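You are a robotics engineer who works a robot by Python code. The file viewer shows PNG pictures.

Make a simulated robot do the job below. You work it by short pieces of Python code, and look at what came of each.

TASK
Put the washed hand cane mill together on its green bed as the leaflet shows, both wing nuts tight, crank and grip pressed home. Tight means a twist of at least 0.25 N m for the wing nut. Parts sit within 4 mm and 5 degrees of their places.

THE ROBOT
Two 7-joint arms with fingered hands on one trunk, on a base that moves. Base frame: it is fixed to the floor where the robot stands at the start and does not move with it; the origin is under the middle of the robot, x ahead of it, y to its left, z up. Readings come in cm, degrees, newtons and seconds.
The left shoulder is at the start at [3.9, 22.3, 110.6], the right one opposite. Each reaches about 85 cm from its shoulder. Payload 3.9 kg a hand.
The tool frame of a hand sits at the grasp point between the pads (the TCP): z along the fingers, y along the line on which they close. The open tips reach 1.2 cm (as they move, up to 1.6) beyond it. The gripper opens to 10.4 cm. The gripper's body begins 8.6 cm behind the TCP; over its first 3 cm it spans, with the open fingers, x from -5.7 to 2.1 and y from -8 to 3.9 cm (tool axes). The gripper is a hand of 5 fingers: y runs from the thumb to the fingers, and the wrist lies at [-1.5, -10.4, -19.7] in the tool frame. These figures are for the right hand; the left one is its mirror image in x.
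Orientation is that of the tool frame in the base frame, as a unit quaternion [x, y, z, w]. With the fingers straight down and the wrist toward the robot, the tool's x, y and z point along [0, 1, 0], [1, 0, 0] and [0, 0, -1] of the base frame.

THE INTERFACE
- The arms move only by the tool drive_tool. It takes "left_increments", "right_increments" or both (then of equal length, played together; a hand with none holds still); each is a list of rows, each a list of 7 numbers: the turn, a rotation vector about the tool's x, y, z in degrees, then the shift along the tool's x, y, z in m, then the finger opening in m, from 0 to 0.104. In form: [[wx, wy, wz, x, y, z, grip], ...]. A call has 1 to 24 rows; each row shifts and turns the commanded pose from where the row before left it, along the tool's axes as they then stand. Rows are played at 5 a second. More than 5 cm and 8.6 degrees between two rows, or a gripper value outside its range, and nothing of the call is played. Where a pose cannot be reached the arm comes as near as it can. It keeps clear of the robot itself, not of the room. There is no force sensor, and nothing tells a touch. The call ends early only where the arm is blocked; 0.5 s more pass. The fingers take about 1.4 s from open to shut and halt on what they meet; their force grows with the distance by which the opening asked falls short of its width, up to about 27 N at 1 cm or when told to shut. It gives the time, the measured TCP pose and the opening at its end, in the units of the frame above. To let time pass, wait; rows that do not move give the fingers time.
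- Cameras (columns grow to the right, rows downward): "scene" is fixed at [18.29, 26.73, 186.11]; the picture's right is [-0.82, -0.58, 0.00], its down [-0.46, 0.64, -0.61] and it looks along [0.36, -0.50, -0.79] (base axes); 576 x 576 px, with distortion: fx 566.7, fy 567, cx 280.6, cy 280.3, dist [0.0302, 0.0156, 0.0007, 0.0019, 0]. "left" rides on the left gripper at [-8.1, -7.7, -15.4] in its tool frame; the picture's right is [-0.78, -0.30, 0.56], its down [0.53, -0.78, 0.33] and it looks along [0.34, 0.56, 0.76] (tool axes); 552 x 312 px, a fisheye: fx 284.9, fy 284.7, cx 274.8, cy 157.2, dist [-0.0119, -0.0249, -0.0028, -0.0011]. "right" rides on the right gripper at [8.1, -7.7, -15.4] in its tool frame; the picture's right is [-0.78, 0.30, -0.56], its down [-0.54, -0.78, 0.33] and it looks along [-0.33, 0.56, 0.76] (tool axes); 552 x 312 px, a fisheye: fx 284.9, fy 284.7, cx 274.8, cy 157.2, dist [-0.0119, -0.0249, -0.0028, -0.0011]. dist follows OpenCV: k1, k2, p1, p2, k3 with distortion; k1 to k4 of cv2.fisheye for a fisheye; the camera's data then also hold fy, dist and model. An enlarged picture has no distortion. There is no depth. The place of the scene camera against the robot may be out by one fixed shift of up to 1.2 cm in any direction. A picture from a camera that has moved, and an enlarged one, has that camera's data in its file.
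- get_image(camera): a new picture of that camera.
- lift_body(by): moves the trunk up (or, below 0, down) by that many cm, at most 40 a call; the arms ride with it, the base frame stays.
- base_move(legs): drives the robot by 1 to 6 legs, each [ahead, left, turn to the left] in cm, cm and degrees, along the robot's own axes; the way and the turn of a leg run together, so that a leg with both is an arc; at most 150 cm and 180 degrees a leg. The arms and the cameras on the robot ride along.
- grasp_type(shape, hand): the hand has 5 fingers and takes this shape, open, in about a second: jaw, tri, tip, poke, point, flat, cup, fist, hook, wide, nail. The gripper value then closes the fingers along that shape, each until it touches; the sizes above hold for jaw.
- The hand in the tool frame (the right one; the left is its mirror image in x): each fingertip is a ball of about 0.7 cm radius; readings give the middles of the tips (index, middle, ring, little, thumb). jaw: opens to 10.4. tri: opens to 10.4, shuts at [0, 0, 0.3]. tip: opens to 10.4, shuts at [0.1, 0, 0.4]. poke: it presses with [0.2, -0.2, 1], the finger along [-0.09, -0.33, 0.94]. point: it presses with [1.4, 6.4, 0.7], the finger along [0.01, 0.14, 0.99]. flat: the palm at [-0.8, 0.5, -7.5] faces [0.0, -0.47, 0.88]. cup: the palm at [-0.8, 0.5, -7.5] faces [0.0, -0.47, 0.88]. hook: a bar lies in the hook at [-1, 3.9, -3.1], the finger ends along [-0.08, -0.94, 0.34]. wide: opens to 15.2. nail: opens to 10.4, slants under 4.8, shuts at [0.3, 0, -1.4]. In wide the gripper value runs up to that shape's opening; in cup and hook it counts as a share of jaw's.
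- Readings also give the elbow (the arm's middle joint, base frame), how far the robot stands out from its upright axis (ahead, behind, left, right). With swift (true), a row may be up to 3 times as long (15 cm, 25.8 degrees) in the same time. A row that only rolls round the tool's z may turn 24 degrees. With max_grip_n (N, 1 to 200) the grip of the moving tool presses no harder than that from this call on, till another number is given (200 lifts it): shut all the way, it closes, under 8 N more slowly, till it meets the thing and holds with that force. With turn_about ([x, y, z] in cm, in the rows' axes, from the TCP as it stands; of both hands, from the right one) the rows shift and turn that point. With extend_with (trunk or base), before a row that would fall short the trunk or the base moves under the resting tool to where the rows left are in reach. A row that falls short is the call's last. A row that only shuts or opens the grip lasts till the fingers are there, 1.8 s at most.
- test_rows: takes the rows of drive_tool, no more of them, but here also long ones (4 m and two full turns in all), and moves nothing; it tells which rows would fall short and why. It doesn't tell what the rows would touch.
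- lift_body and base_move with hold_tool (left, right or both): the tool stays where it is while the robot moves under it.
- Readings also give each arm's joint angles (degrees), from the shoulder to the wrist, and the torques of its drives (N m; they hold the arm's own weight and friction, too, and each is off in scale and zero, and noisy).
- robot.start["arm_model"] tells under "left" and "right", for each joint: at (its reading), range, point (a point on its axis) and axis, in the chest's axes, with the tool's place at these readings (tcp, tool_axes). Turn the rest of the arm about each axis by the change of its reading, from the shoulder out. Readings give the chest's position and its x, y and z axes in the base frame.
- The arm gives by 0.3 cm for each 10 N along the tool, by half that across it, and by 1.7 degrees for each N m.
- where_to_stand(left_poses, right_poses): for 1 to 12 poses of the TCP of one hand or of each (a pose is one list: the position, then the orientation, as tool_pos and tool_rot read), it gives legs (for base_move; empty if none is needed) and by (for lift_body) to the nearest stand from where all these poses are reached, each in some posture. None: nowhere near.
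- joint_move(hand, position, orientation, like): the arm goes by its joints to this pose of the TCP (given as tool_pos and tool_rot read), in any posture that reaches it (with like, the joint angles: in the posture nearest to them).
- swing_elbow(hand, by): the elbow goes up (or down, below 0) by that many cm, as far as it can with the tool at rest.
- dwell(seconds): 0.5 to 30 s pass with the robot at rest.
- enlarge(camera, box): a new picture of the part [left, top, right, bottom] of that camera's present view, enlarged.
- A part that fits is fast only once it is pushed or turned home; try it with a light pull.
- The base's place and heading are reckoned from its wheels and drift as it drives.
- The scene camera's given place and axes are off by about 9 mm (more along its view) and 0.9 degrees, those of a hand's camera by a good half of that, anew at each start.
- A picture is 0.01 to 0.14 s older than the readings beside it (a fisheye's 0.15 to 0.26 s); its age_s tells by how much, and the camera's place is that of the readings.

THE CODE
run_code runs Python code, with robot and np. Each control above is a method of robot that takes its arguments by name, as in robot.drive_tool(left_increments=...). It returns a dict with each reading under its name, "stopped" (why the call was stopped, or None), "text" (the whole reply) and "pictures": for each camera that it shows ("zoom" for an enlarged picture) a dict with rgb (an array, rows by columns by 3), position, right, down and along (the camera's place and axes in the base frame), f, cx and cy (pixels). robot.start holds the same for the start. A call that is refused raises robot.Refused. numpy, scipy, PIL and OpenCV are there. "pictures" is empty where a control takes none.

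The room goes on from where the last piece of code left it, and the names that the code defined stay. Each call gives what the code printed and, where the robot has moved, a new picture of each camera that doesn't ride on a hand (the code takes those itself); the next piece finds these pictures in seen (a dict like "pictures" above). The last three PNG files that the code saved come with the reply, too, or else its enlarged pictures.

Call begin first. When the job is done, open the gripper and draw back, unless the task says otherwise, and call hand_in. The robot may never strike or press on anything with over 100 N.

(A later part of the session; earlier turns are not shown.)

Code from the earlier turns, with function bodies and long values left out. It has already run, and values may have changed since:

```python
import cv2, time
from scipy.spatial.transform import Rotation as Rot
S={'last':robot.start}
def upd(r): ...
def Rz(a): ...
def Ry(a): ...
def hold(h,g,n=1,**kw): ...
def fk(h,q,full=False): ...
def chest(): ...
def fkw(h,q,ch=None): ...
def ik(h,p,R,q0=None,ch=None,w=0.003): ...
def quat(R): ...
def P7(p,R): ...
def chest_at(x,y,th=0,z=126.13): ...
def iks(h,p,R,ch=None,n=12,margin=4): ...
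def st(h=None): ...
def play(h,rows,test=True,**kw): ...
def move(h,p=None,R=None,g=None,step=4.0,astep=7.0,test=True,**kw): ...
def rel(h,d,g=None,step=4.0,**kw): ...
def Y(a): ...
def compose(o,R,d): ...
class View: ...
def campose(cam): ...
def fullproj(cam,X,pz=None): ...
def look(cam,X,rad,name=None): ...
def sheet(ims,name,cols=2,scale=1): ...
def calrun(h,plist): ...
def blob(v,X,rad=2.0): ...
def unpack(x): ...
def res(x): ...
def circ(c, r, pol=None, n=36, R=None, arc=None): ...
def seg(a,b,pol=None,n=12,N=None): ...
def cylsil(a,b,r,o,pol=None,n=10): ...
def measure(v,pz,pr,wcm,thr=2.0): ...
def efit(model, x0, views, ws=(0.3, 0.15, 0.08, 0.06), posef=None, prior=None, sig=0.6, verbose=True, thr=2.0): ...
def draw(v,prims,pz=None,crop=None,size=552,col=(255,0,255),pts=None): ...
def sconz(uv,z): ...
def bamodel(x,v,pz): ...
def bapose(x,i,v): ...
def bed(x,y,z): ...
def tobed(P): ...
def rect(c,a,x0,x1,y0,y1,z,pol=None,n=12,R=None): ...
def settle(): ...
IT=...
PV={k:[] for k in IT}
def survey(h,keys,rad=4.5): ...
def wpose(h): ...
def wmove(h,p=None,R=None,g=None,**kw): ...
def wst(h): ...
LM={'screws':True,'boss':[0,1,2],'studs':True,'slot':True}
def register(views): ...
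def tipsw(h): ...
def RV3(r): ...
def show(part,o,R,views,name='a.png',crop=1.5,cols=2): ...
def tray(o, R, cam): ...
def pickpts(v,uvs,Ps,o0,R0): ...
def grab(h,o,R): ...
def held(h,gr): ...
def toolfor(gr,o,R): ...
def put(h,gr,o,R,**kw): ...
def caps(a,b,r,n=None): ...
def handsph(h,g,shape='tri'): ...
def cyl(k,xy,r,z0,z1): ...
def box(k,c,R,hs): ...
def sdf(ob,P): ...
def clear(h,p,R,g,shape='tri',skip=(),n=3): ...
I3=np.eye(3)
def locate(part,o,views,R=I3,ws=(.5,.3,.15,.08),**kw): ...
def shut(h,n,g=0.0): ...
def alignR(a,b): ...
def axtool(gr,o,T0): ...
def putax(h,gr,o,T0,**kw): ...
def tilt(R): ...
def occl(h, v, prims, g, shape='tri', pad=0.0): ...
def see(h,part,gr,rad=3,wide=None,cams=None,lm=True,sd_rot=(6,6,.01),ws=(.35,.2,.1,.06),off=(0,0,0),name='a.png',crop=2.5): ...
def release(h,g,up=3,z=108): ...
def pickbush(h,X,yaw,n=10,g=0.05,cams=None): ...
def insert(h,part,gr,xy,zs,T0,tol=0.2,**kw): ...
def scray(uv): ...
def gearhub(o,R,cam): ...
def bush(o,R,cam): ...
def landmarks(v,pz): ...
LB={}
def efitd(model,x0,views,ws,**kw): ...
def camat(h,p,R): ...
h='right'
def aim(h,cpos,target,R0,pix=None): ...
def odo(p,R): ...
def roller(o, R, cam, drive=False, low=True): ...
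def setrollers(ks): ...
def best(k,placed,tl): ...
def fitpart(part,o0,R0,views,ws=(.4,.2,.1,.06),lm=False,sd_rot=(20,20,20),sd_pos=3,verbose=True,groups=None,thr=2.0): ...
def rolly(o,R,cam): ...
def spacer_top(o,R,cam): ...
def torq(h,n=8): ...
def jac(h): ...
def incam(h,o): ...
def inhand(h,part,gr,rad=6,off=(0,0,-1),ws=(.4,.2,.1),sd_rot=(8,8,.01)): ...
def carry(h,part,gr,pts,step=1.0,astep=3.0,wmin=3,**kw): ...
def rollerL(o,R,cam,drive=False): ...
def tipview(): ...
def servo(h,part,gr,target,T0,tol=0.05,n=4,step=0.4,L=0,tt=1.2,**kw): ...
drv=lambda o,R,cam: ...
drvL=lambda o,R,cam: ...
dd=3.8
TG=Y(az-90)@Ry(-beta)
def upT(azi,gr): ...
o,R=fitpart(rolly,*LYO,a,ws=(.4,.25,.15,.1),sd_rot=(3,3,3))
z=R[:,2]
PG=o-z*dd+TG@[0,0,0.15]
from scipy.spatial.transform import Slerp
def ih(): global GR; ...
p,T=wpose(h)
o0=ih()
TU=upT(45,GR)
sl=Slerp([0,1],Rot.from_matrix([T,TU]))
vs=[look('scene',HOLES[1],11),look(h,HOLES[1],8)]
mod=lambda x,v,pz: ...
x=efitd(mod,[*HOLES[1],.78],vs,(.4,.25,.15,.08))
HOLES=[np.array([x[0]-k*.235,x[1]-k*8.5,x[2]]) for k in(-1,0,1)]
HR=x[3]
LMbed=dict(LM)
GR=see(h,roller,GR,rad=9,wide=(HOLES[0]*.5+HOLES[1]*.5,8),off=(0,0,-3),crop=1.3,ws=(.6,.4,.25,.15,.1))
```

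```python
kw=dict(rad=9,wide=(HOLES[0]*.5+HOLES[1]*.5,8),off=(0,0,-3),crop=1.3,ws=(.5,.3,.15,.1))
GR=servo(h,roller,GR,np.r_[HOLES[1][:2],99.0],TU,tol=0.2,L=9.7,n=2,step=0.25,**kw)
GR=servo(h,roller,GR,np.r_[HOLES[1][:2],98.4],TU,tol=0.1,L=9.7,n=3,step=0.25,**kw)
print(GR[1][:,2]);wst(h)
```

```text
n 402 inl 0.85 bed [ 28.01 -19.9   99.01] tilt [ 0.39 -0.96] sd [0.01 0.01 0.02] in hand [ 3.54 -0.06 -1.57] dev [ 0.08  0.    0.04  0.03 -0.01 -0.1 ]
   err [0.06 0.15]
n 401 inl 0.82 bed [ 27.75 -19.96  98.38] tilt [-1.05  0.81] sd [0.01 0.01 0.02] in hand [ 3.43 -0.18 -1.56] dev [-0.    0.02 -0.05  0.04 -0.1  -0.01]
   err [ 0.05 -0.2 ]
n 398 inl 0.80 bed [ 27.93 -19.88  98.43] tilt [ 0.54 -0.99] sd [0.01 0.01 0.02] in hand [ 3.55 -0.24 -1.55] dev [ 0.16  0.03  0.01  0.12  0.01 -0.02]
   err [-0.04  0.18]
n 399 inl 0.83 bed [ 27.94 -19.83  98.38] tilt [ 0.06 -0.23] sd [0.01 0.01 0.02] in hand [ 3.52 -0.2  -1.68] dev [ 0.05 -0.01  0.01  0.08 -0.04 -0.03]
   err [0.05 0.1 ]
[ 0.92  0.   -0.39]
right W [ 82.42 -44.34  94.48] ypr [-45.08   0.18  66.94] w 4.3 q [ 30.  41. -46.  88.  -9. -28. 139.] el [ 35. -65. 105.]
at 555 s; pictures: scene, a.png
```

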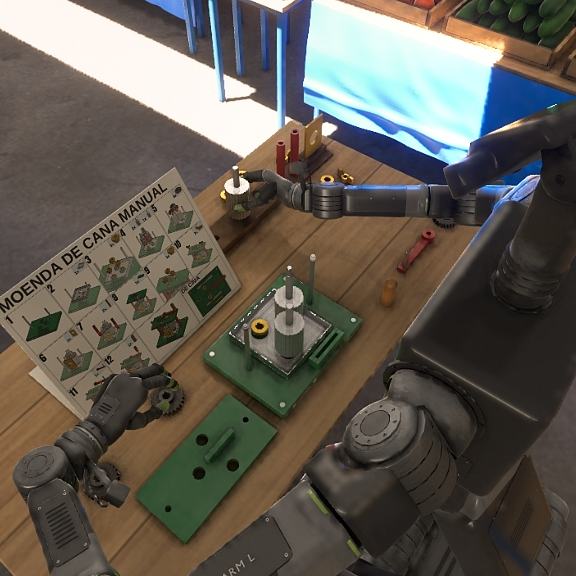

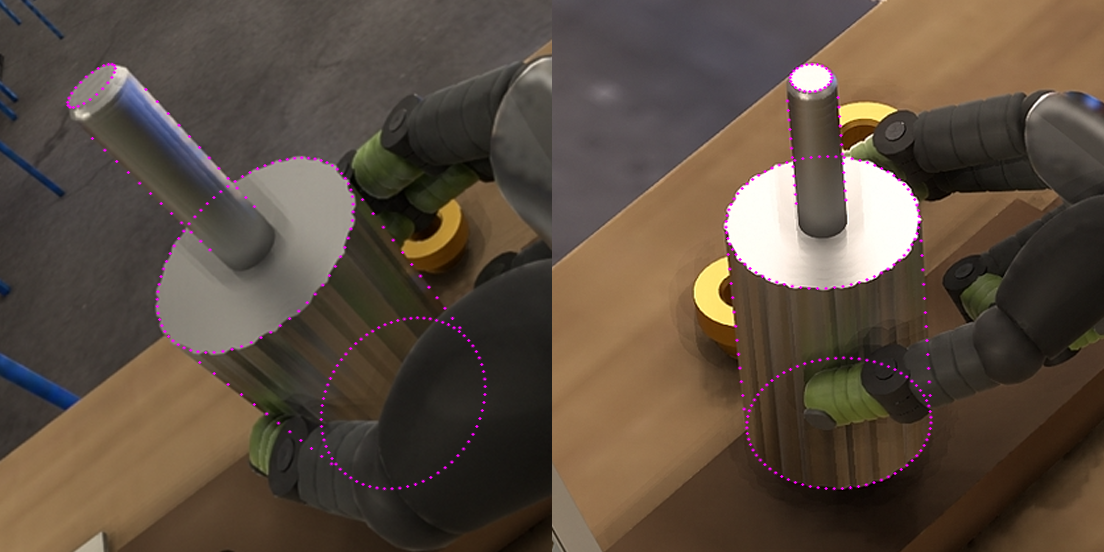

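```python
for dz in (-0.8,-0.7,-0.5):
    z0=see.pose[0][2];e=(see.pose[0]-9.7*see.pose[1][:,2]-HOLES[1])[:2]
    rel(h,[-.5*e[0],-.5*e[1],dz],step=0.2);GR=see(h,roller,GR,**kw)
    if see.pose[0][2]>z0+dz+0.25 or np.abs(tilt(see.pose[1])).max()>3: print('blocked?');break
```

```text
n 403 inl 0.83 bed [ 27.82 -19.91  97.68] tilt [-0.97  0.26] sd [0.01 0.01 0.02] in hand [ 3.44 -0.29 -1.69] dev [-0.    0.08 -0.1   0.04 -0.09  0.01]
n 421 inl 0.80 bed [ 27.78 -19.97  97.03] tilt [-0.01 -0.72] sd [0.01 0.01 0.02] in hand [ 3.56 -0.2  -1.7 ] dev [-0.08  0.03  0.04  0.08 -0.11 -0.06]
n 415 inl 0.80 bed [ 27.73 -19.93  96.44] tilt [-0.68  0.1 ] sd [0.01 0.01 0.01] in hand [ 3.4  -0.27 -1.65] dev [-0.04 -0.06  0.    0.08 -0.08 -0.06]
at 560 s; pictures: scene, a.png
```

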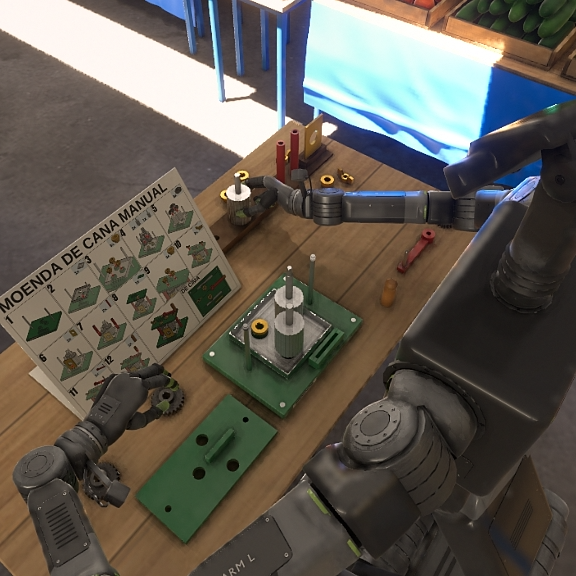

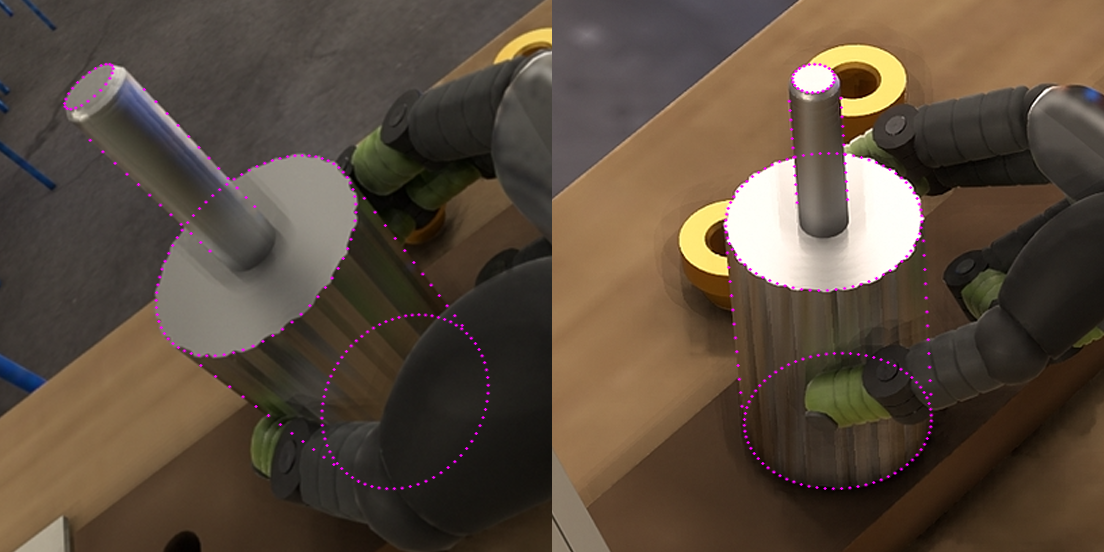

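```python
hold(h,0.048);hold(h,0.056);hold(h,0.075,2)
p,T=wpose(h);wmove(h,p-5*T[:,2]+[0,0,1],step=1.0);wmove(h,p-9*T[:,2]+[0,0,9],step=2)
wmove(h,[74,-50,110],Y(10)@Ry(35));wst(h)
T0=Y(50);X=np.r_[HOLES[1][:2],96.45]
wmove(h,[78,-46,110],T0);wmove(h,[X[0],X[1],105],T0);settle();wst(h)
a=[look(h,X,6),look('scene',X,6)];o,R=locate(roller,X,a,ws=(.4,.25,.15,.1),sd_rot=(1,1,.01));show(roller,o,R,a,crop=1.2)
print(clear(h,[o[0],o[1],95],T0,7.5))
for yaw in (90,100,110,120): print(yaw,[clear(h,[*LB[1][:2],97.0+dz],Y(yaw),6.8,n=2) for dz in (0,3)],ik(h,*odo([*LB[1][:2],97.0],Y(yaw))))
```

```text
right W [ 74.03 -50.18 109.98] ypr [10.08 -0.28 34.84] w 7.51 q [ 80.  64. -76.  85. 112. -51.  13.] el [ 37. -73. 123.]
right W [ 82.02 -44.14 104.94] ypr [49.83 -0.35  0.37] w 7.51 q [ 84.  38. -79.  62. 101. -61. -32.] el [ 48. -63. 123.]
fit n 331 inl 0.67 med px 0.52
 part [ 81.95 -44.35  96.53] ypr [ 0.   -0.31 -0.06] sd [0.06 0.06 0.07 0.06 0.06 0.01]
[(10.9, 's1', (-2.0, -6.0, -15.0)), (11.3, 'leaflet', (1.0, 4.0, -6.0)), (15.2, 's2', (-2.0, -6.0, -15.0))]
90 [[(0.1, 'R2', (0.0, -5.0, -2.0)), (1.5, 'R2s', (0.0, -4.0, -6.0))], [(0.9, 'R2', (0.0, -4.0, 0.0)), (1.5, 'R2s', (0.0, -4.0, -6.0))]] (array([ 74.38,  32.94, -86.91, 104.41,  89.92, -53.14, -23.79]), np.float64(0.0024703406234819376))
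100 [[(0.9, 'R2', (0.0, -4.0, 0.0)), (1.9, 'stud0', (1.0, 5.0, -4.0))], [(1.4, 'R2', (0.0, -4.0, 0.0)), (1.9, 'stud0', (1.0, 5.0, -4.0))]] (array([ 74.19,  30.99, -85.82,  99.98,  97.79, -57.44, -38.3 ]), np.float64(0.0013375049349018647))
110 [[(1.7, 'R2', (0.0, -4.0, 0.0)), (1.8, 'stud0', (1.0, 5.0, -4.0))], [(1.8, 'stud0', (1.0, 5.0, -4.0)), (2.0, 'R2', (0.0, -4.0, 0.0))]] (array([ 73.64,  28.5 , -84.28,  95.4 , 103.26, -63.39, -50.87]), np.float64(0.0009199159723936443))
120 [[(1.8, 'R0', (1.0, 4.0, 0.0)), (1.8, 'stud0', (-1.0, 5.0, -4.0))], [(1.8, 'stud0', (-1.0, 5.0, -4.0)), (2.2, 'R0', (1.0, 4.0, 0.0))]] (array([ 73.35,  25.62, -83.07,  90.77, 106.99, -69.93, -61.88]), np.float64(0.0011626918836487102))
at 574 s; pictures: scene, a.png
```

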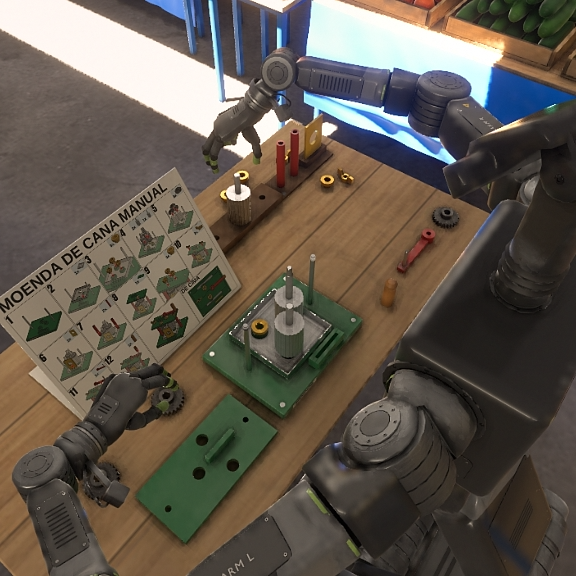

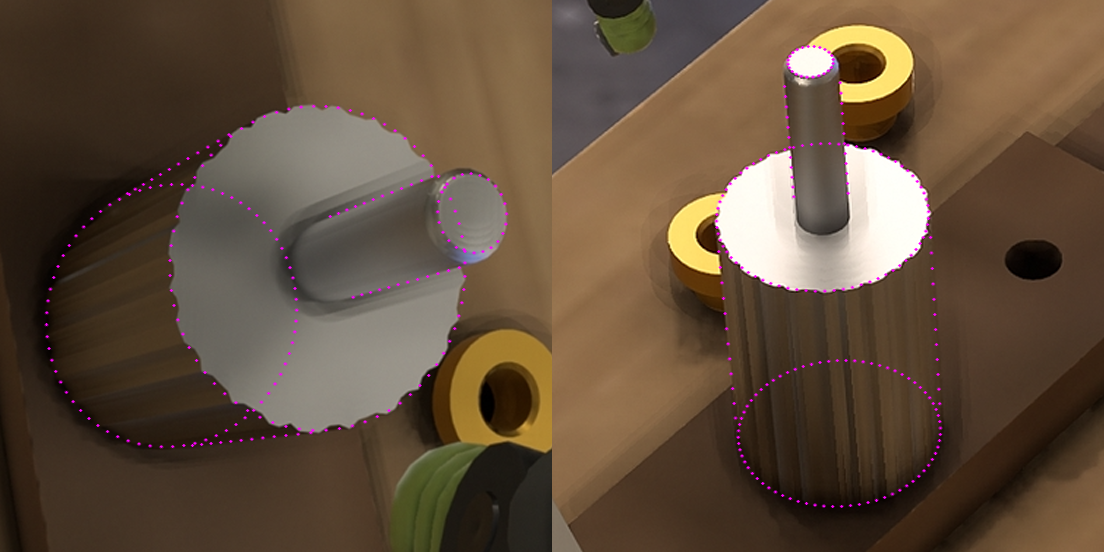

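```python
wmove(h,[o[0],o[1],97.5],T0,step=1.2);settle()
a=[look(h,X,6),look('scene',X,6)];o,R=locate(roller,o,a,ws=(.4,.25,.15,.1),sd_rot=(1,1,.01))
wmove(h,[o[0],o[1],o[2]-1.45],T0,step=0.6)
GR,oi,_=inhand(h,roller,grab(h,o,R))
p,T=wpose(h);e=T@[oi[0]+.03,oi[1],0]
if np.linalg.norm(e)>0.15: rel(h,0.8*e);GR,oi,_=inhand(h,roller,grab(h,o,R))
shut(h,200);upd(robot.dwell(seconds=1.0));print(S['last']['right_fingertips'])
K=1;T1=Y(110)
pts=[([o[0],o[1],99.6],T0),([76,-44,99.6],Y(60)),([70,-41,99.6],Y(85)),([66,-35,102.3],T1),([64,-27,102.3],T1),([62,-22.5,102.3],T1),([*LB[K][:2],102.2],T1)]
for p,T in pts: print(clear(h,*axtool(GR,p,T),5.4,n=2))
GR=carry(h,roller,GR,pts,step=0.6,astep=2.5)
LM.update(LMbed);LM['extra']=[lambda v,pz:[circ([51.18,-21.46,98.3],2.745,None,48),circ([51.18,-21.46,103.58],.57,None,16)]]
kw=dict(rad=8,wide=(bed(-1,2,91),11),cams=['right','left','scene'],off=(0,0,-3),crop=1.4)
GR=see(h,rollerL,GR,ws=(.4,.25,.15,.1),**kw)
sheet([tipview()]+[draw(v,landmarks(v,v.pose())) for v in see.views[3:]],'b.png',3)
```

```text
fit n 328 inl 0.67 med px 0.52
 part [ 81.99 -44.4   96.43] ypr [ 0.   -0.34 -0.09] sd [0.06 0.06 0.07 0.06 0.06 0.01]
  t 578.0 w 7.51 inl 0.49 in hand [ 0.1  -0.02 -1.85] axis [ 0.64 -0.41]
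grip 4.36 [[0.9, 3.17, 0.39], [-0.88, 3.2, 0.44], [-2.47, -0.69, -6.28], [-3.63, -0.69, -6.76], [-0.03, -3.11, 0.21]]
[[0.9, 3.17, 0.39], [-0.88, 3.2, 0.44], [-2.45, -0.55, -6.5], [-3.66, -0.59, -7.14], [-0.03, -3.11, 0.21]]
[(11.2, 'leaflet', (1.0, 4.0, -5.0)), (11.4, 's1', (0.0, -4.0, -2.0))]
[(9.3, 'leaflet', (1.0, 5.0, -4.0)), (13.2, 's1', (-4.0, -0.0, -4.0))]
[(7.7, 'leaflet', (-1.0, 5.0, -1.0)), (14.0, 'stud1', (1.0, 5.0, -1.0))]
[(7.4, 'R2', (1.0, 5.0, -1.0)), (8.3, 'leaflet', (-4.0, 2.0, -4.0))]
[(4.6, 'R2', (1.0, 3.0, 0.0)), (6.2, 'R2s', (1.0, 5.0, -1.0))]
[(5.2, 'R2', (1.0, 3.0, 0.0)), (5.3, 'stud0', (1.0, 5.0, -4.0))]
[(2.4, 'R2', (0.0, -3.0, 0.0)), (2.6, 'stud0', (1.0, 5.0, -4.0))]
  t 581.8 w 4.37 inl 0.53 in hand [ 0.1  -0.01 -1.81] axis [ 0.38 -0.83]
  t 583.9 w 4.28 inl 0.51 in hand [ 0.1  -0.02 -1.71] axis [ 0.39 -0.62]
  t 586.9 w 4.22 inl 0.58 in hand [ 0.11 -0.08 -1.77] axis [ 0.51 -0.6 ]
  t 590.4 w 4.25 inl 0.57 in hand [ 0.12 -0.04 -1.7 ] axis [-1.28 -0.56]
  t 594.0 w 4.24 inl 0.50 in hand [ 0.08 -0.06 -1.71] axis [-1.13 -0.29]
  t 597.9 w 4.19 inl 0.50 in hand [ 0.06 -0.03 -1.66] axis [-1.29 -0.21]
  t 601.0 w 4.19 inl 0.54 in hand [ 0.11 -0.06 -1.72] axis [-0.6  -0.66]
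  t 603.2 w 4.19 inl 0.52 in hand [ 0.08 -0.05 -1.67] axis [-0.36 -0.31]
n 1097 inl 0.72 bed [  3.67   2.19 102.  ] tilt [-0.24  0.03] sd [0. 0. 0.] in hand [ 0.15  0.   -1.19] dev [-0.07  0.06  0.07  0.02 -0.02  0.05]
at 604 s; pictures: scene, a.png, b.png
```

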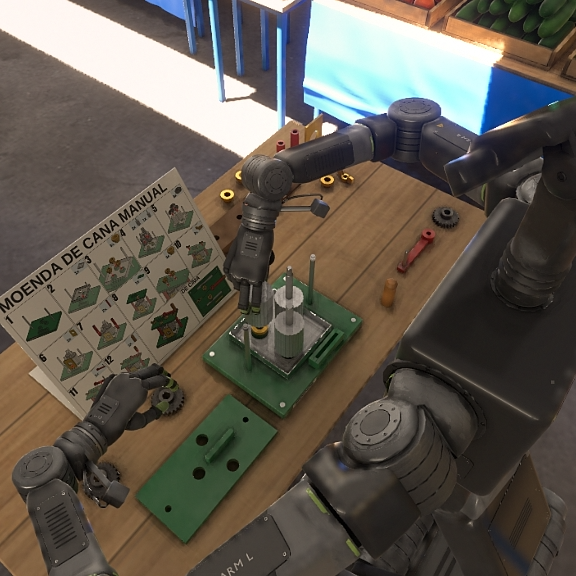

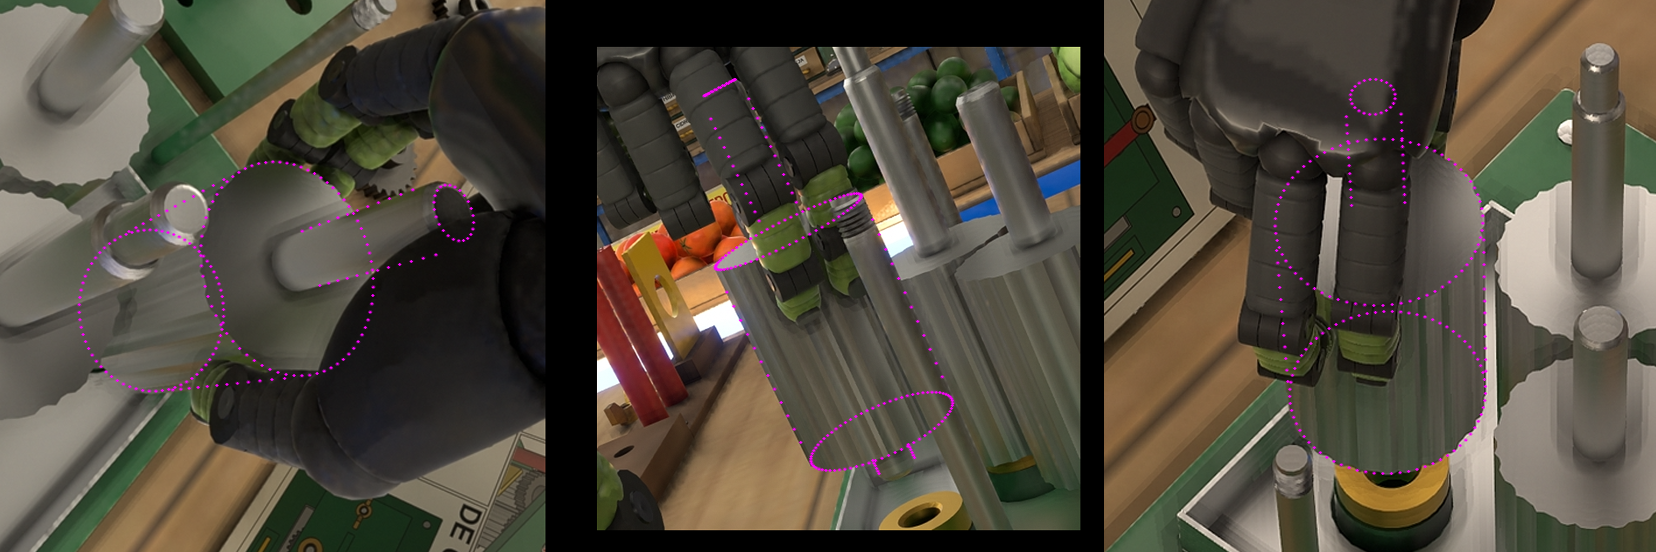

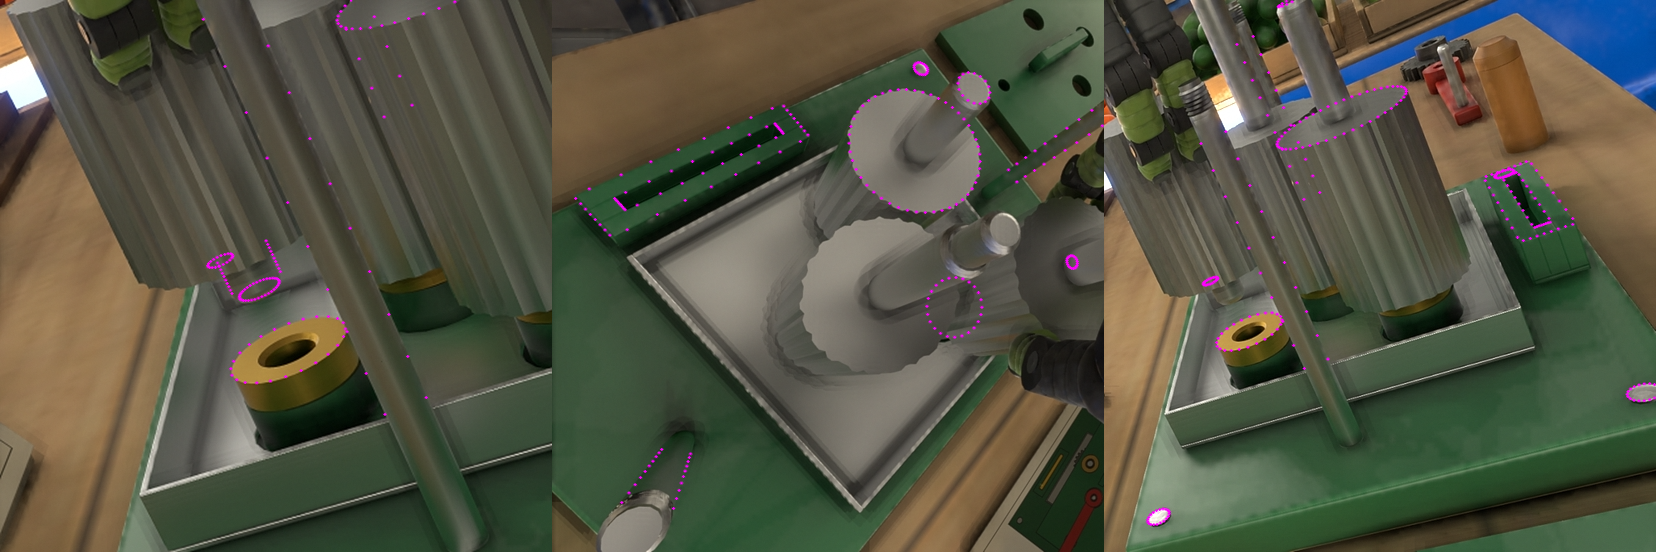

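```python
GR=servo(h,rollerL,GR,np.r_[LB[K][:2],100.45],T1,tol=0.1,L=9.7,n=3,**kw)
LM['bush']={}
GR,ok=insert(h,rollerL,GR,LB[K],[99.5,98.8,98.28],T1,**kw)
if ok:
    hold(h,0.047);hold(h,0.056);hold(h,0.066,2)
    rel(h,[0,0,3],step=0.8);rel(h,[0,0,10],step=1.5);setrollers([0,1,2])
    wmove(h,[57,-34,113],Y(70),step=2);settle()
    a=[look(c,bed(0,0,99),10) for c in ['right','left','scene']];ww=[look(c,bed(-2,0,90),13) for c in ['left','right']]
    for w in ww: w.lmonly=True
    LM['extra']=[];RP={}
    for k in range(3):
        f=drv if k==2 else roller
        o,R=fitpart(f,np.r_[LB[k][:2],98.3],I3,a+ww,ws=(.25,.15,.1),lm=True,sd_rot=(3,3,.01),verbose=False);print(tobed(o),tilt(R));RP[k]=o
    sheet(a,'a.png',3)
```

```text
n 996 inl 0.72 bed [  3.79   2.31 100.36] tilt [-0.58  0.33] sd [0. 0. 0.] in hand [ 0.08  0.14 -1.36] dev [ 0.04  0.02  0.07  0.07  0.1  -0.03]
   err [0.17 0.1 ]
n 997 inl 0.74 bed [  3.7    2.08 100.53] tilt [ 0.12 -0.22] sd [0. 0. 0.] in hand [ 0.04  0.07 -1.14] dev [-0.08  0.01  0.17 -0.1   0.06 -0.02]
   err [-0.04 -0.03]
n 897 inl 0.74 bed [ 3.67  2.16 99.49] tilt [-0.06 -0.26] sd [0. 0. 0.] in hand [ 0.05  0.03 -1.26] dev [ 0.    0.02  0.07  0.01 -0.   -0.01]
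n 892 inl 0.74 bed [ 3.71  2.18 98.81] tilt [0.17 0.31] sd [0.   0.01 0.  ] in hand [-0.04  0.09 -1.21] dev [ 0.02 -0.01  0.16 -0.12  0.06 -0.02]
n 863 inl 0.73 bed [ 3.71  2.14 98.31] tilt [0.13 0.5 ] sd [0.   0.01 0.  ] in hand [ 0.03  0.04 -1.2 ] dev [-0.06  0.08  0.1  -0.05  0.03 -0.09]
[[-3.66  2.12 98.29]] [0.14 0.14]
[[ 3.71  2.11 98.29]] [0.14 0.12]
[[ 0.   -2.58 98.28]] [0.06 0.06]
at 622 s; pictures: scene, a.png
```

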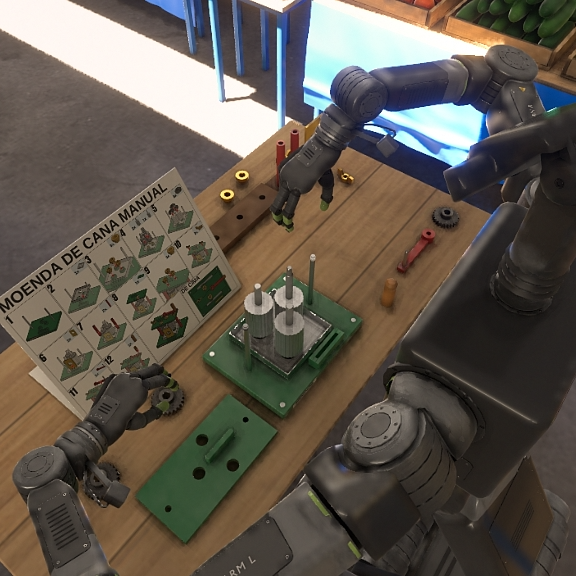

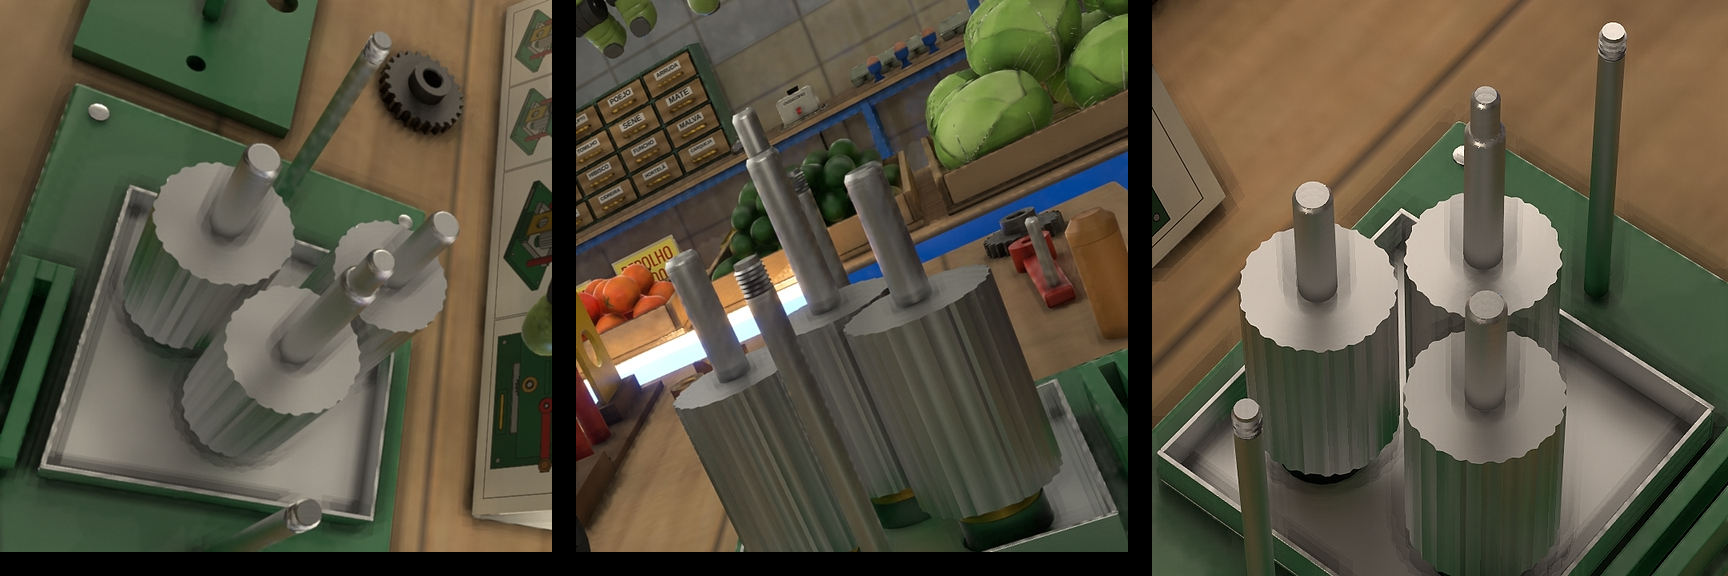

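```python
GD=dict(rt=3.22,rr=2.72,wt=.10,wr=.28,dz=1.2)
def teeth(o,R,rt,rr,wt,wr,dz,N=24):
    a=np.arange(N)*2*np.pi/N;er=np.c_[np.cos(a),np.sin(a),0*a]@R.T;et=np.c_[-np.sin(a),np.cos(a),0*a]@R.T;c=o-R[:,2]*dz;out=[]
    for s_ in(1,-1):
        A_=c+er*rr+et*wr*s_;B_=c+er*rt+et*wt*s_;T=B_-A_;T/=np.linalg.norm(T,axis=1)[:,None]
        out.append(dict(P=np.r_[A_*.65+B_*.35,A_*.35+B_*.65],T=np.r_[T,T],N=np.r_[et,et]*s_,pol=None,arc=None))
    out.append(dict(P=c+er*rt,T=et,N=er,pol=None,arc=None));return out
def gear(o,R,cam):   # origin: middle of the hub's top face
    return [circ(o,1.4,None,48,R),circ(o,0.84,None,32,R)]+teeth(o,R,**GD)
def phase(v,o,R=I3,r=2.98):
    a=np.linspace(0,2*np.pi,720,endpoint=False);P=o-R[:,2]*GD['dz']+r*np.c_[np.cos(a),np.sin(a),0*a]@R.T;Q=v.proj(P).astype(np.float32)
    I=cv2.remap(v.rgb,Q[:,0][None],Q[:,1][None],cv2.INTER_LINEAR)[0].astype(float)
    P0=o-R[:,2]*GD['dz']+2.5*np.c_[np.cos(a),np.sin(a),0*a]@R.T;Q0=v.proj(P0).astype(np.float32);I0=cv2.remap(v.rgb,Q0[:,0][None],Q0[:,1][None],cv2.INTER_LINEAR)[0].astype(float)
    s_=np.exp(-((I-I0)**2).sum(1)/(2*8**2));F=np.array([(s_*np.exp(1j*n*a)).mean() for n in range(18,31)])
    return np.degrees(np.angle(F[6]))/24,np.abs(F)
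vs=PV['gearR'][-2:]
o,_=fitpart(gearhub,IT['gearR'],I3,vs,ws=(.2,.1,.06),sd_rot=(.01,.01,.01))
for v in vs: print(phase(v,o))
ph=phase(vs[0],o)[0]
mod=lambda x,v,pz:teeth(o,Rz(x[0]),x[1],2.72,x[2],x[3],x[4])
x=efit(mod,[ph,3.22,.1,.28,1.2],vs,ws=(.12,.08,.05));print(x);GD.update(rt=x[1],wt=x[2],wr=x[3],dz=x[4])
show(gear,o,Rz(x[0]),vs,crop=1.2);GRP=x[0];IT['gearR']=o
for k in range(3): cyl('G%d'%k,RP[k],3.25,98.3,99.5);cyl('G%dh'%k,RP[k],1.4,98.3,100.7)
for hh,k,yaws in [('right',2,range(0,120,15)),('left',1,range(-135,20,15)),('left',0,range(-135,20,15))]:
    print(hh,k,[(yaw,*min(clear(hh,[*RP[k][:2],100.75+dz],Y(yaw),3.8,skip=['G%d'%k,'G%dh'%k,'R%d'%k,'R%ds'%k,'G0','G1','G2'],n=1)[0] for dz in (0,2,4))[:2]) for yaw in yaws])
```

```text
fit n 142 inl 0.96 med px 0.11
 part [ 42.99 -74.94  88.46] ypr [ 0. -0.  0.] sd [0.05 0.09 0.09 0.01 0.01 0.01]
(np.float64(-5.418508762925755), array([0.  , 0.  , 0.01, 0.02, 0.03, 0.03, 0.23, 0.03, 0.03, 0.02, 0.01, 0.01, 0.01]))
(np.float64(-5.3730802802830455), array([0.01, 0.01, 0.01, 0.02, 0.02, 0.03, 0.17, 0.03, 0.03, 0.02, 0.01, 0.01, 0.01]))
fit n 240 inl 0.99 med px 0.09
[-5.38  3.12  0.1   0.26  1.2 ]
right 2 [(0, 1.6, 'G1h'), (15, 0.9, 'G1h'), (30, 0.4, 'G1h'), (45, 0.2, 'R1s'), (60, 0.1, 'R1s'), (75, 0.4, 'R1s'), (90, 0.9, 'G0h'), (105, 0.1, 'R1s')]
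left 1 [(-135, -0.0, 'R2s'), (-120, -0.1, 'R2s'), (-105, 0.5, 'G2h'), (-90, 1.1, 'G2h'), (-75, 1.7, 'R2'), (-60, 2.1, 'R2'), (-45, 2.6, 'R2'), (-30, 2.4, 'R0'), (-15, 2.0, 'G0h'), (0, 1.9, 'G0h'), (15, 1.1, 'R2s')]
left 0 [(-135, 0.3, 'R2s'), (-120, -0.2, 'R2s'), (-105, -0.2, 'R2s'), (-90, 0.8, 'R2s'), (-75, -0.1, 'R2s'), (-60, -0.1, 'R2s'), (-45, -0.2, 'R2s'), (-30, 0.3, 'R2s'), (-15, 1.0, 'G2h'), (0, 1.5, 'G1h'), (15, 1.4, 'G1h')]
at 622 s; pictures: a.png
```

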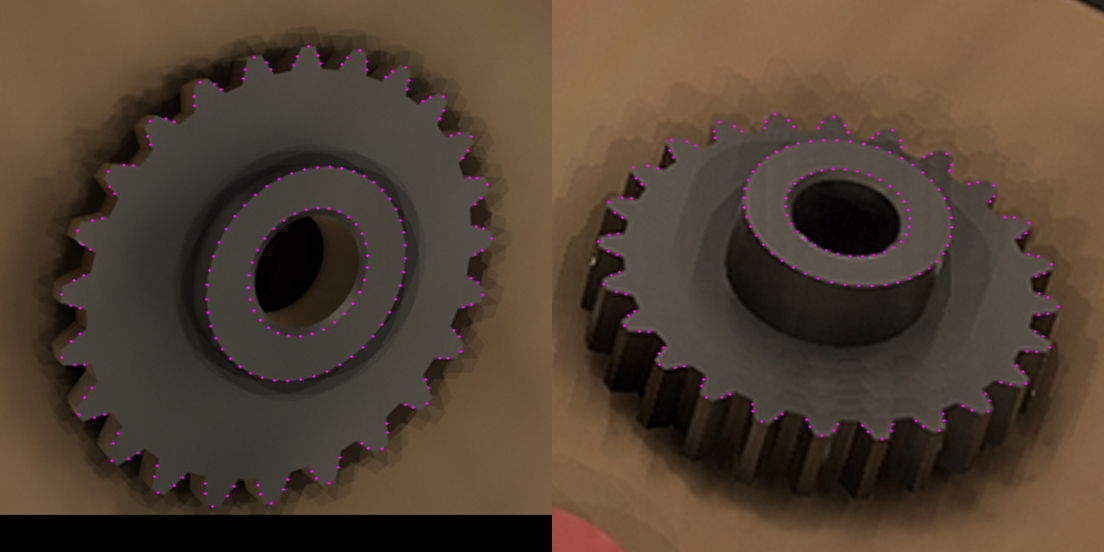

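```python
def shafts(v,pz):
    pr=[]
    for k in LM.get('shafts',[]):
        o=RP[k];top=8.75 if k==2 else 5.28
        pr+=cylsil(o+[0,0,2.6],o+[0,0,6.6 if k==2 else 4.9],.7,pz[0],None,8)+[circ(o+[0,0,top],.39 if k==2 else .57,None,20)]
        if k==2: pr+=cylsil(o+[0,0,7.2],o+[0,0,8.5],.5,pz[0],None,5)
    for k in LM.get('rtops',[]): pr.append(circ(RP[k],2.745,None,48))
    return pr
LM['shafts']=[0,1,2];LM['rtops']=[0,1,2];LM['extra']=[shafts]
def pickgear(h,X,yaw,cams,n=12):
    X=np.array(X,float);wmove(h,X+[0,0,4],Y(yaw),0.046);settle()
    a=[look(c,X-[0,0,1],4) for c in cams];o,R=locate(gearhub,X,a)
    ph=phase(a[0],o)[0];o,R=fitpart(gear,o,Rz(ph),a,ws=(.12,.08,.05),sd_rot=(.01,.01,3))
    assert efit.inl>0.6 and np.linalg.norm(o-X)<1
    wmove(h,[o[0],o[1],o[2]+1.4],Y(yaw),step=1.0)
    gr,oi,_=inhand(h,gear,grab(h,o,R),rad=4,sd_rot=(.3,.3,1));p,T=wpose(h)
    wmove(h,p+T@[oi[0],oi[1]+.05,0]*0.9+[0,0,o[2]+0.05-p[2]],step=0.5);wst(h)
    gr,oi,_=inhand(h,gear,grab(h,o,R),rad=4,sd_rot=(.3,.3,1))
    shut(h,n);rel(h,[0,0,2],step=0.6)
    gr=see(h,gear,gr,lm=False,rad=4.2,off=(0,0,-1),ws=(.3,.2,.1,.06),cams=cams,sd_rot=(6,6,4),crop=1.4);print(S['last'][h+'_fingertips'])
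    return gr
h='right'
wmove(h,[58,-50,110],Y(50));wmove(h,[48,-72,102],Y(45))
GR=pickgear(h,IT['gearR'],45,['right','scene'])
```

```text
fit n 157 inl 0.92 med px 0.18
 part [ 43.03 -74.97  88.41] ypr [0. 0. 0.] sd [0.05 0.09 0.09 0.01 0.01 0.01]
fit n 381 inl 0.95 med px 0.08
 part [ 43.03 -74.97  88.41] ypr [-5.37  0.   -0.  ] sd [0.05 0.08 0.08 0.01 0.01 0.06]
  t 629.4 w 4.5 inl 0.89 in hand [-0.   -0.01  0.98] axis [ 0.38 -0.78]
right W [ 43.16 -74.87  88.4 ] ypr [45.3   0.36 -0.02] w 4.5 q [  81.  105. -118.   94.  138.  -42.  -91.] el [ 14. -76. 126.]
  t 631.0 w 4.5 inl 0.82 in hand [ 0.04 -0.11 -0.38] axis [ 0.4  -0.75]
grip 2.61 [[0.96, 1.97, 0.43], [-0.9, 2.41, 0.33], [-2.51, -0.69, -6.0], [-3.6, -0.71, -6.56], [-0.01, -1.55, 0.29]]
n 199 inl 0.42 bed [-10.44 -51.4   90.77] tilt [-2.48 -0.15] sd [0.05 0.09 0.09] in hand [ 0.31 -0.02 -0.35] dev [ 0.16 -0.11  0.2   0.   -0.01  0.03]
[[0.89, 0.44, 0.49], [-0.92, 0.63, 0.4], [-2.51, -0.78, -5.44], [-3.65, -0.81, -6.2], [0.04, -0.61, 0.41]]
at 635 s; pictures: scene, a.png
```

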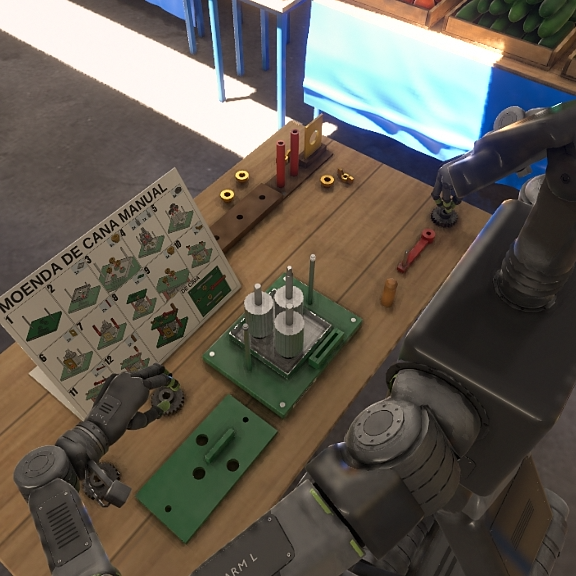

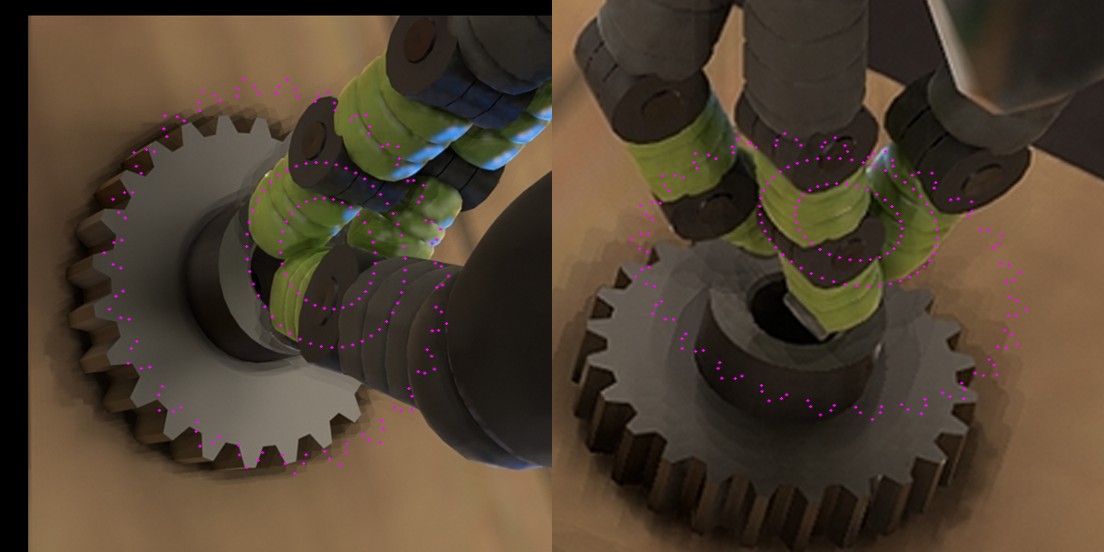

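```python
hold(h,0.046,2);rel(h,[0,0,2],step=1);settle()
X=IT['gearR']+[.2,.3,0]
a=[look(c,X-[0,0,1],4) for c in ['right','scene']];o,R=locate(gearhub,X,a,ws=(.7,.5,.3,.15,.08))
ph=phase(a[0],o)[0];o,R=fitpart(gear,o,Rz(ph),a,ws=(.12,.08,.05),sd_rot=(.01,.01,3))
T0=Y(25)
wmove(h,[o[0],o[1],o[2]+1.4],T0,step=1.0)
gr,oi,_=inhand(h,gear,grab(h,o,R),rad=4,sd_rot=(.3,.3,1));p,T=wpose(h)
wmove(h,p+T@[oi[0],oi[1]+.05,0]*0.9+[0,0,o[2]+0.05-p[2]],g=0.036,step=0.5);wst(h)
gr,oi,_=inhand(h,gear,grab(h,o,R),rad=4,sd_rot=(.3,.3,1));print(S['last']['right_fingertips'])
a=[look(c,o-[0,0,.5],3) for c in ['right','scene']]
o2,R2=fitpart(gear,o,R,a,ws=(.2,.1,.06),sd_rot=(3,3,3))
tp=tipsw(h);print(tp[[0,1,4]]-o2)
sheet([draw(v,[circ(t_,.7,None,24,R=v.pose()[1]) for t_ in tp[[0,1,4]]]+gear(o2,R2,0),crop=1.1) for v in a],'a.png')
```

```text
fit n 151 inl 0.91 med px 0.19
 part [ 43.38 -74.99  88.44] ypr [0. 0. 0.] sd [0.05 0.09 0.09 0.01 0.01 0.01]
fit n 381 inl 0.94 med px 0.10
 part [ 43.38 -74.98  88.44] ypr [ 5.91  0.   -0.  ] sd [0.05 0.08 0.08 0.01 0.01 0.06]
  t 639.6 w 4.23 inl 0.90 in hand [ 0.01 -0.03  1.19] axis [ 0.52 -0.31]
right W [ 43.44 -74.83  88.46] ypr [24.88  0.    0.  ] w 3.62 q [  76.  109. -116.  101.  134.  -26.  -72.] el [ 12. -75. 128.]
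  t 641.4 w 3.65 inl 0.73 in hand [ 0.09 -0.03 -0.4 ] axis [ 0.49 -0.3 ]
[[0.81, 2.46, 0.36], [-0.84, 2.5, 0.41], [-2.51, -0.78, -5.44], [-3.54, -0.78, -6.04], [-0.09, -2.59, 0.29]]
fit n 344 inl 0.79 med px 0.18
 part [ 43.37 -74.97  88.43] ypr [ 5.94  0.08 -0.04] sd [0.05 0.09 0.08 0.09 0.09 0.07]
[[ 1.96  1.91 -0.31]
 [ 2.69  0.43 -0.36]
 [-2.24 -1.03 -0.24]]
at 641 s; pictures: scene, a.png
```

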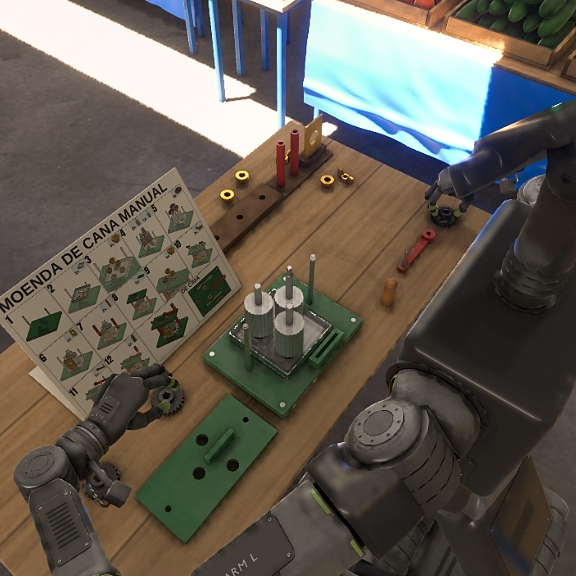

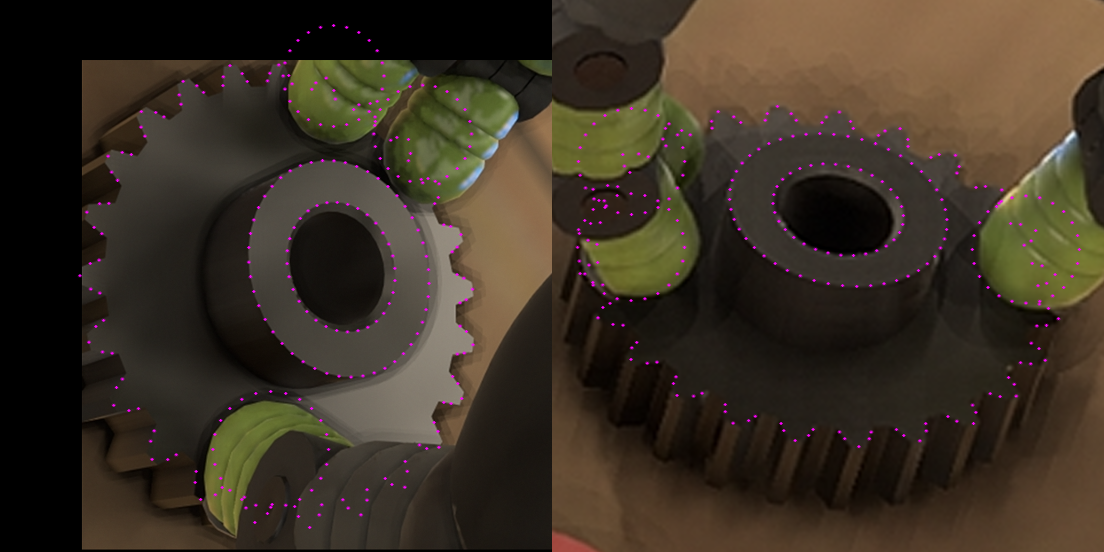

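```python
rel(h,[0,0,-0.22]);wst(h)
shut(h,15);upd(robot.dwell(seconds=1.0));print(S['last']['right_grip_width'],S['last']['right_fingertips'])
gr=grab(h,o2,R2)
gr=see(h,gear,gr,lm=False,rad=4.2,off=(0,0,-1),ws=(.4,.3,.2,.1,.06),sd_rot=(6,6,4),crop=1.4,name='b.png');print(tipsw(h)[[0,1,4]]-see.pose[0])
rel(h,[0,0,0.6],step=0.2)
gr=see(h,gear,gr,lm=False,rad=4.2,off=(0,0,-1),ws=(.4,.3,.2,.1,.06),sd_rot=(6,6,4),crop=1.4);print(tipsw(h)[[0,1,4]]-see.pose[0],S['last']['right_grip_width'],S['last']['right_fingertips'])
```

```text
right W [ 43.46 -75.01  88.32] ypr [24.88 -0.19  0.12] w 3.65 q [  77.  109. -117.  101.  134.  -26.  -72.] el [ 12. -75. 127.]
grip 2.64 [[0.91, 1.77, 0.43], [-0.93, 1.71, 0.38], [-2.51, -0.78, -5.44], [-3.54, -0.78, -6.04], [0.01, -2.61, 0.35]]
2.07 [[0.88, 1.5, 0.34], [-0.86, 1.48, 0.42], [-2.5, -0.64, -5.99], [-3.54, -0.73, -6.53], [-0.01, -2.1, 0.32]]
n 333 inl 0.77 bed [-10.09 -51.48  88.54] tilt [0.01 0.05] sd [0.05 0.09 0.09] in hand [ 0.1  -0.35 -0.19] dev [ 0.04 -0.01  0.04  0.01  0.03  0.04]
[[ 1.45  1.41 -0.56]
 [ 1.97 -0.21 -0.69]
 [-1.48 -0.75 -0.52]]
n 337 inl 0.78 bed [-10.18 -51.67  88.74] tilt [ 0.38 -0.07] sd [0.05 0.09 0.08] in hand [ 0.12 -0.31 -0.1 ] dev [ 0.06  0.08 -0.12 -0.02  0.03  0.04]
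[[ 1.41  1.37 -0.48]
 [ 1.93 -0.12 -0.49]
 [-1.48 -0.71 -0.31]] 2.06 [[0.77, 1.55, 0.38], [-0.8, 1.39, 0.39], [-2.53, -0.5, -6.55], [-3.65, -0.57, -7.03], [0.1, -1.95, 0.21]]
at 646 s; pictures: scene, b.png, a.png
```

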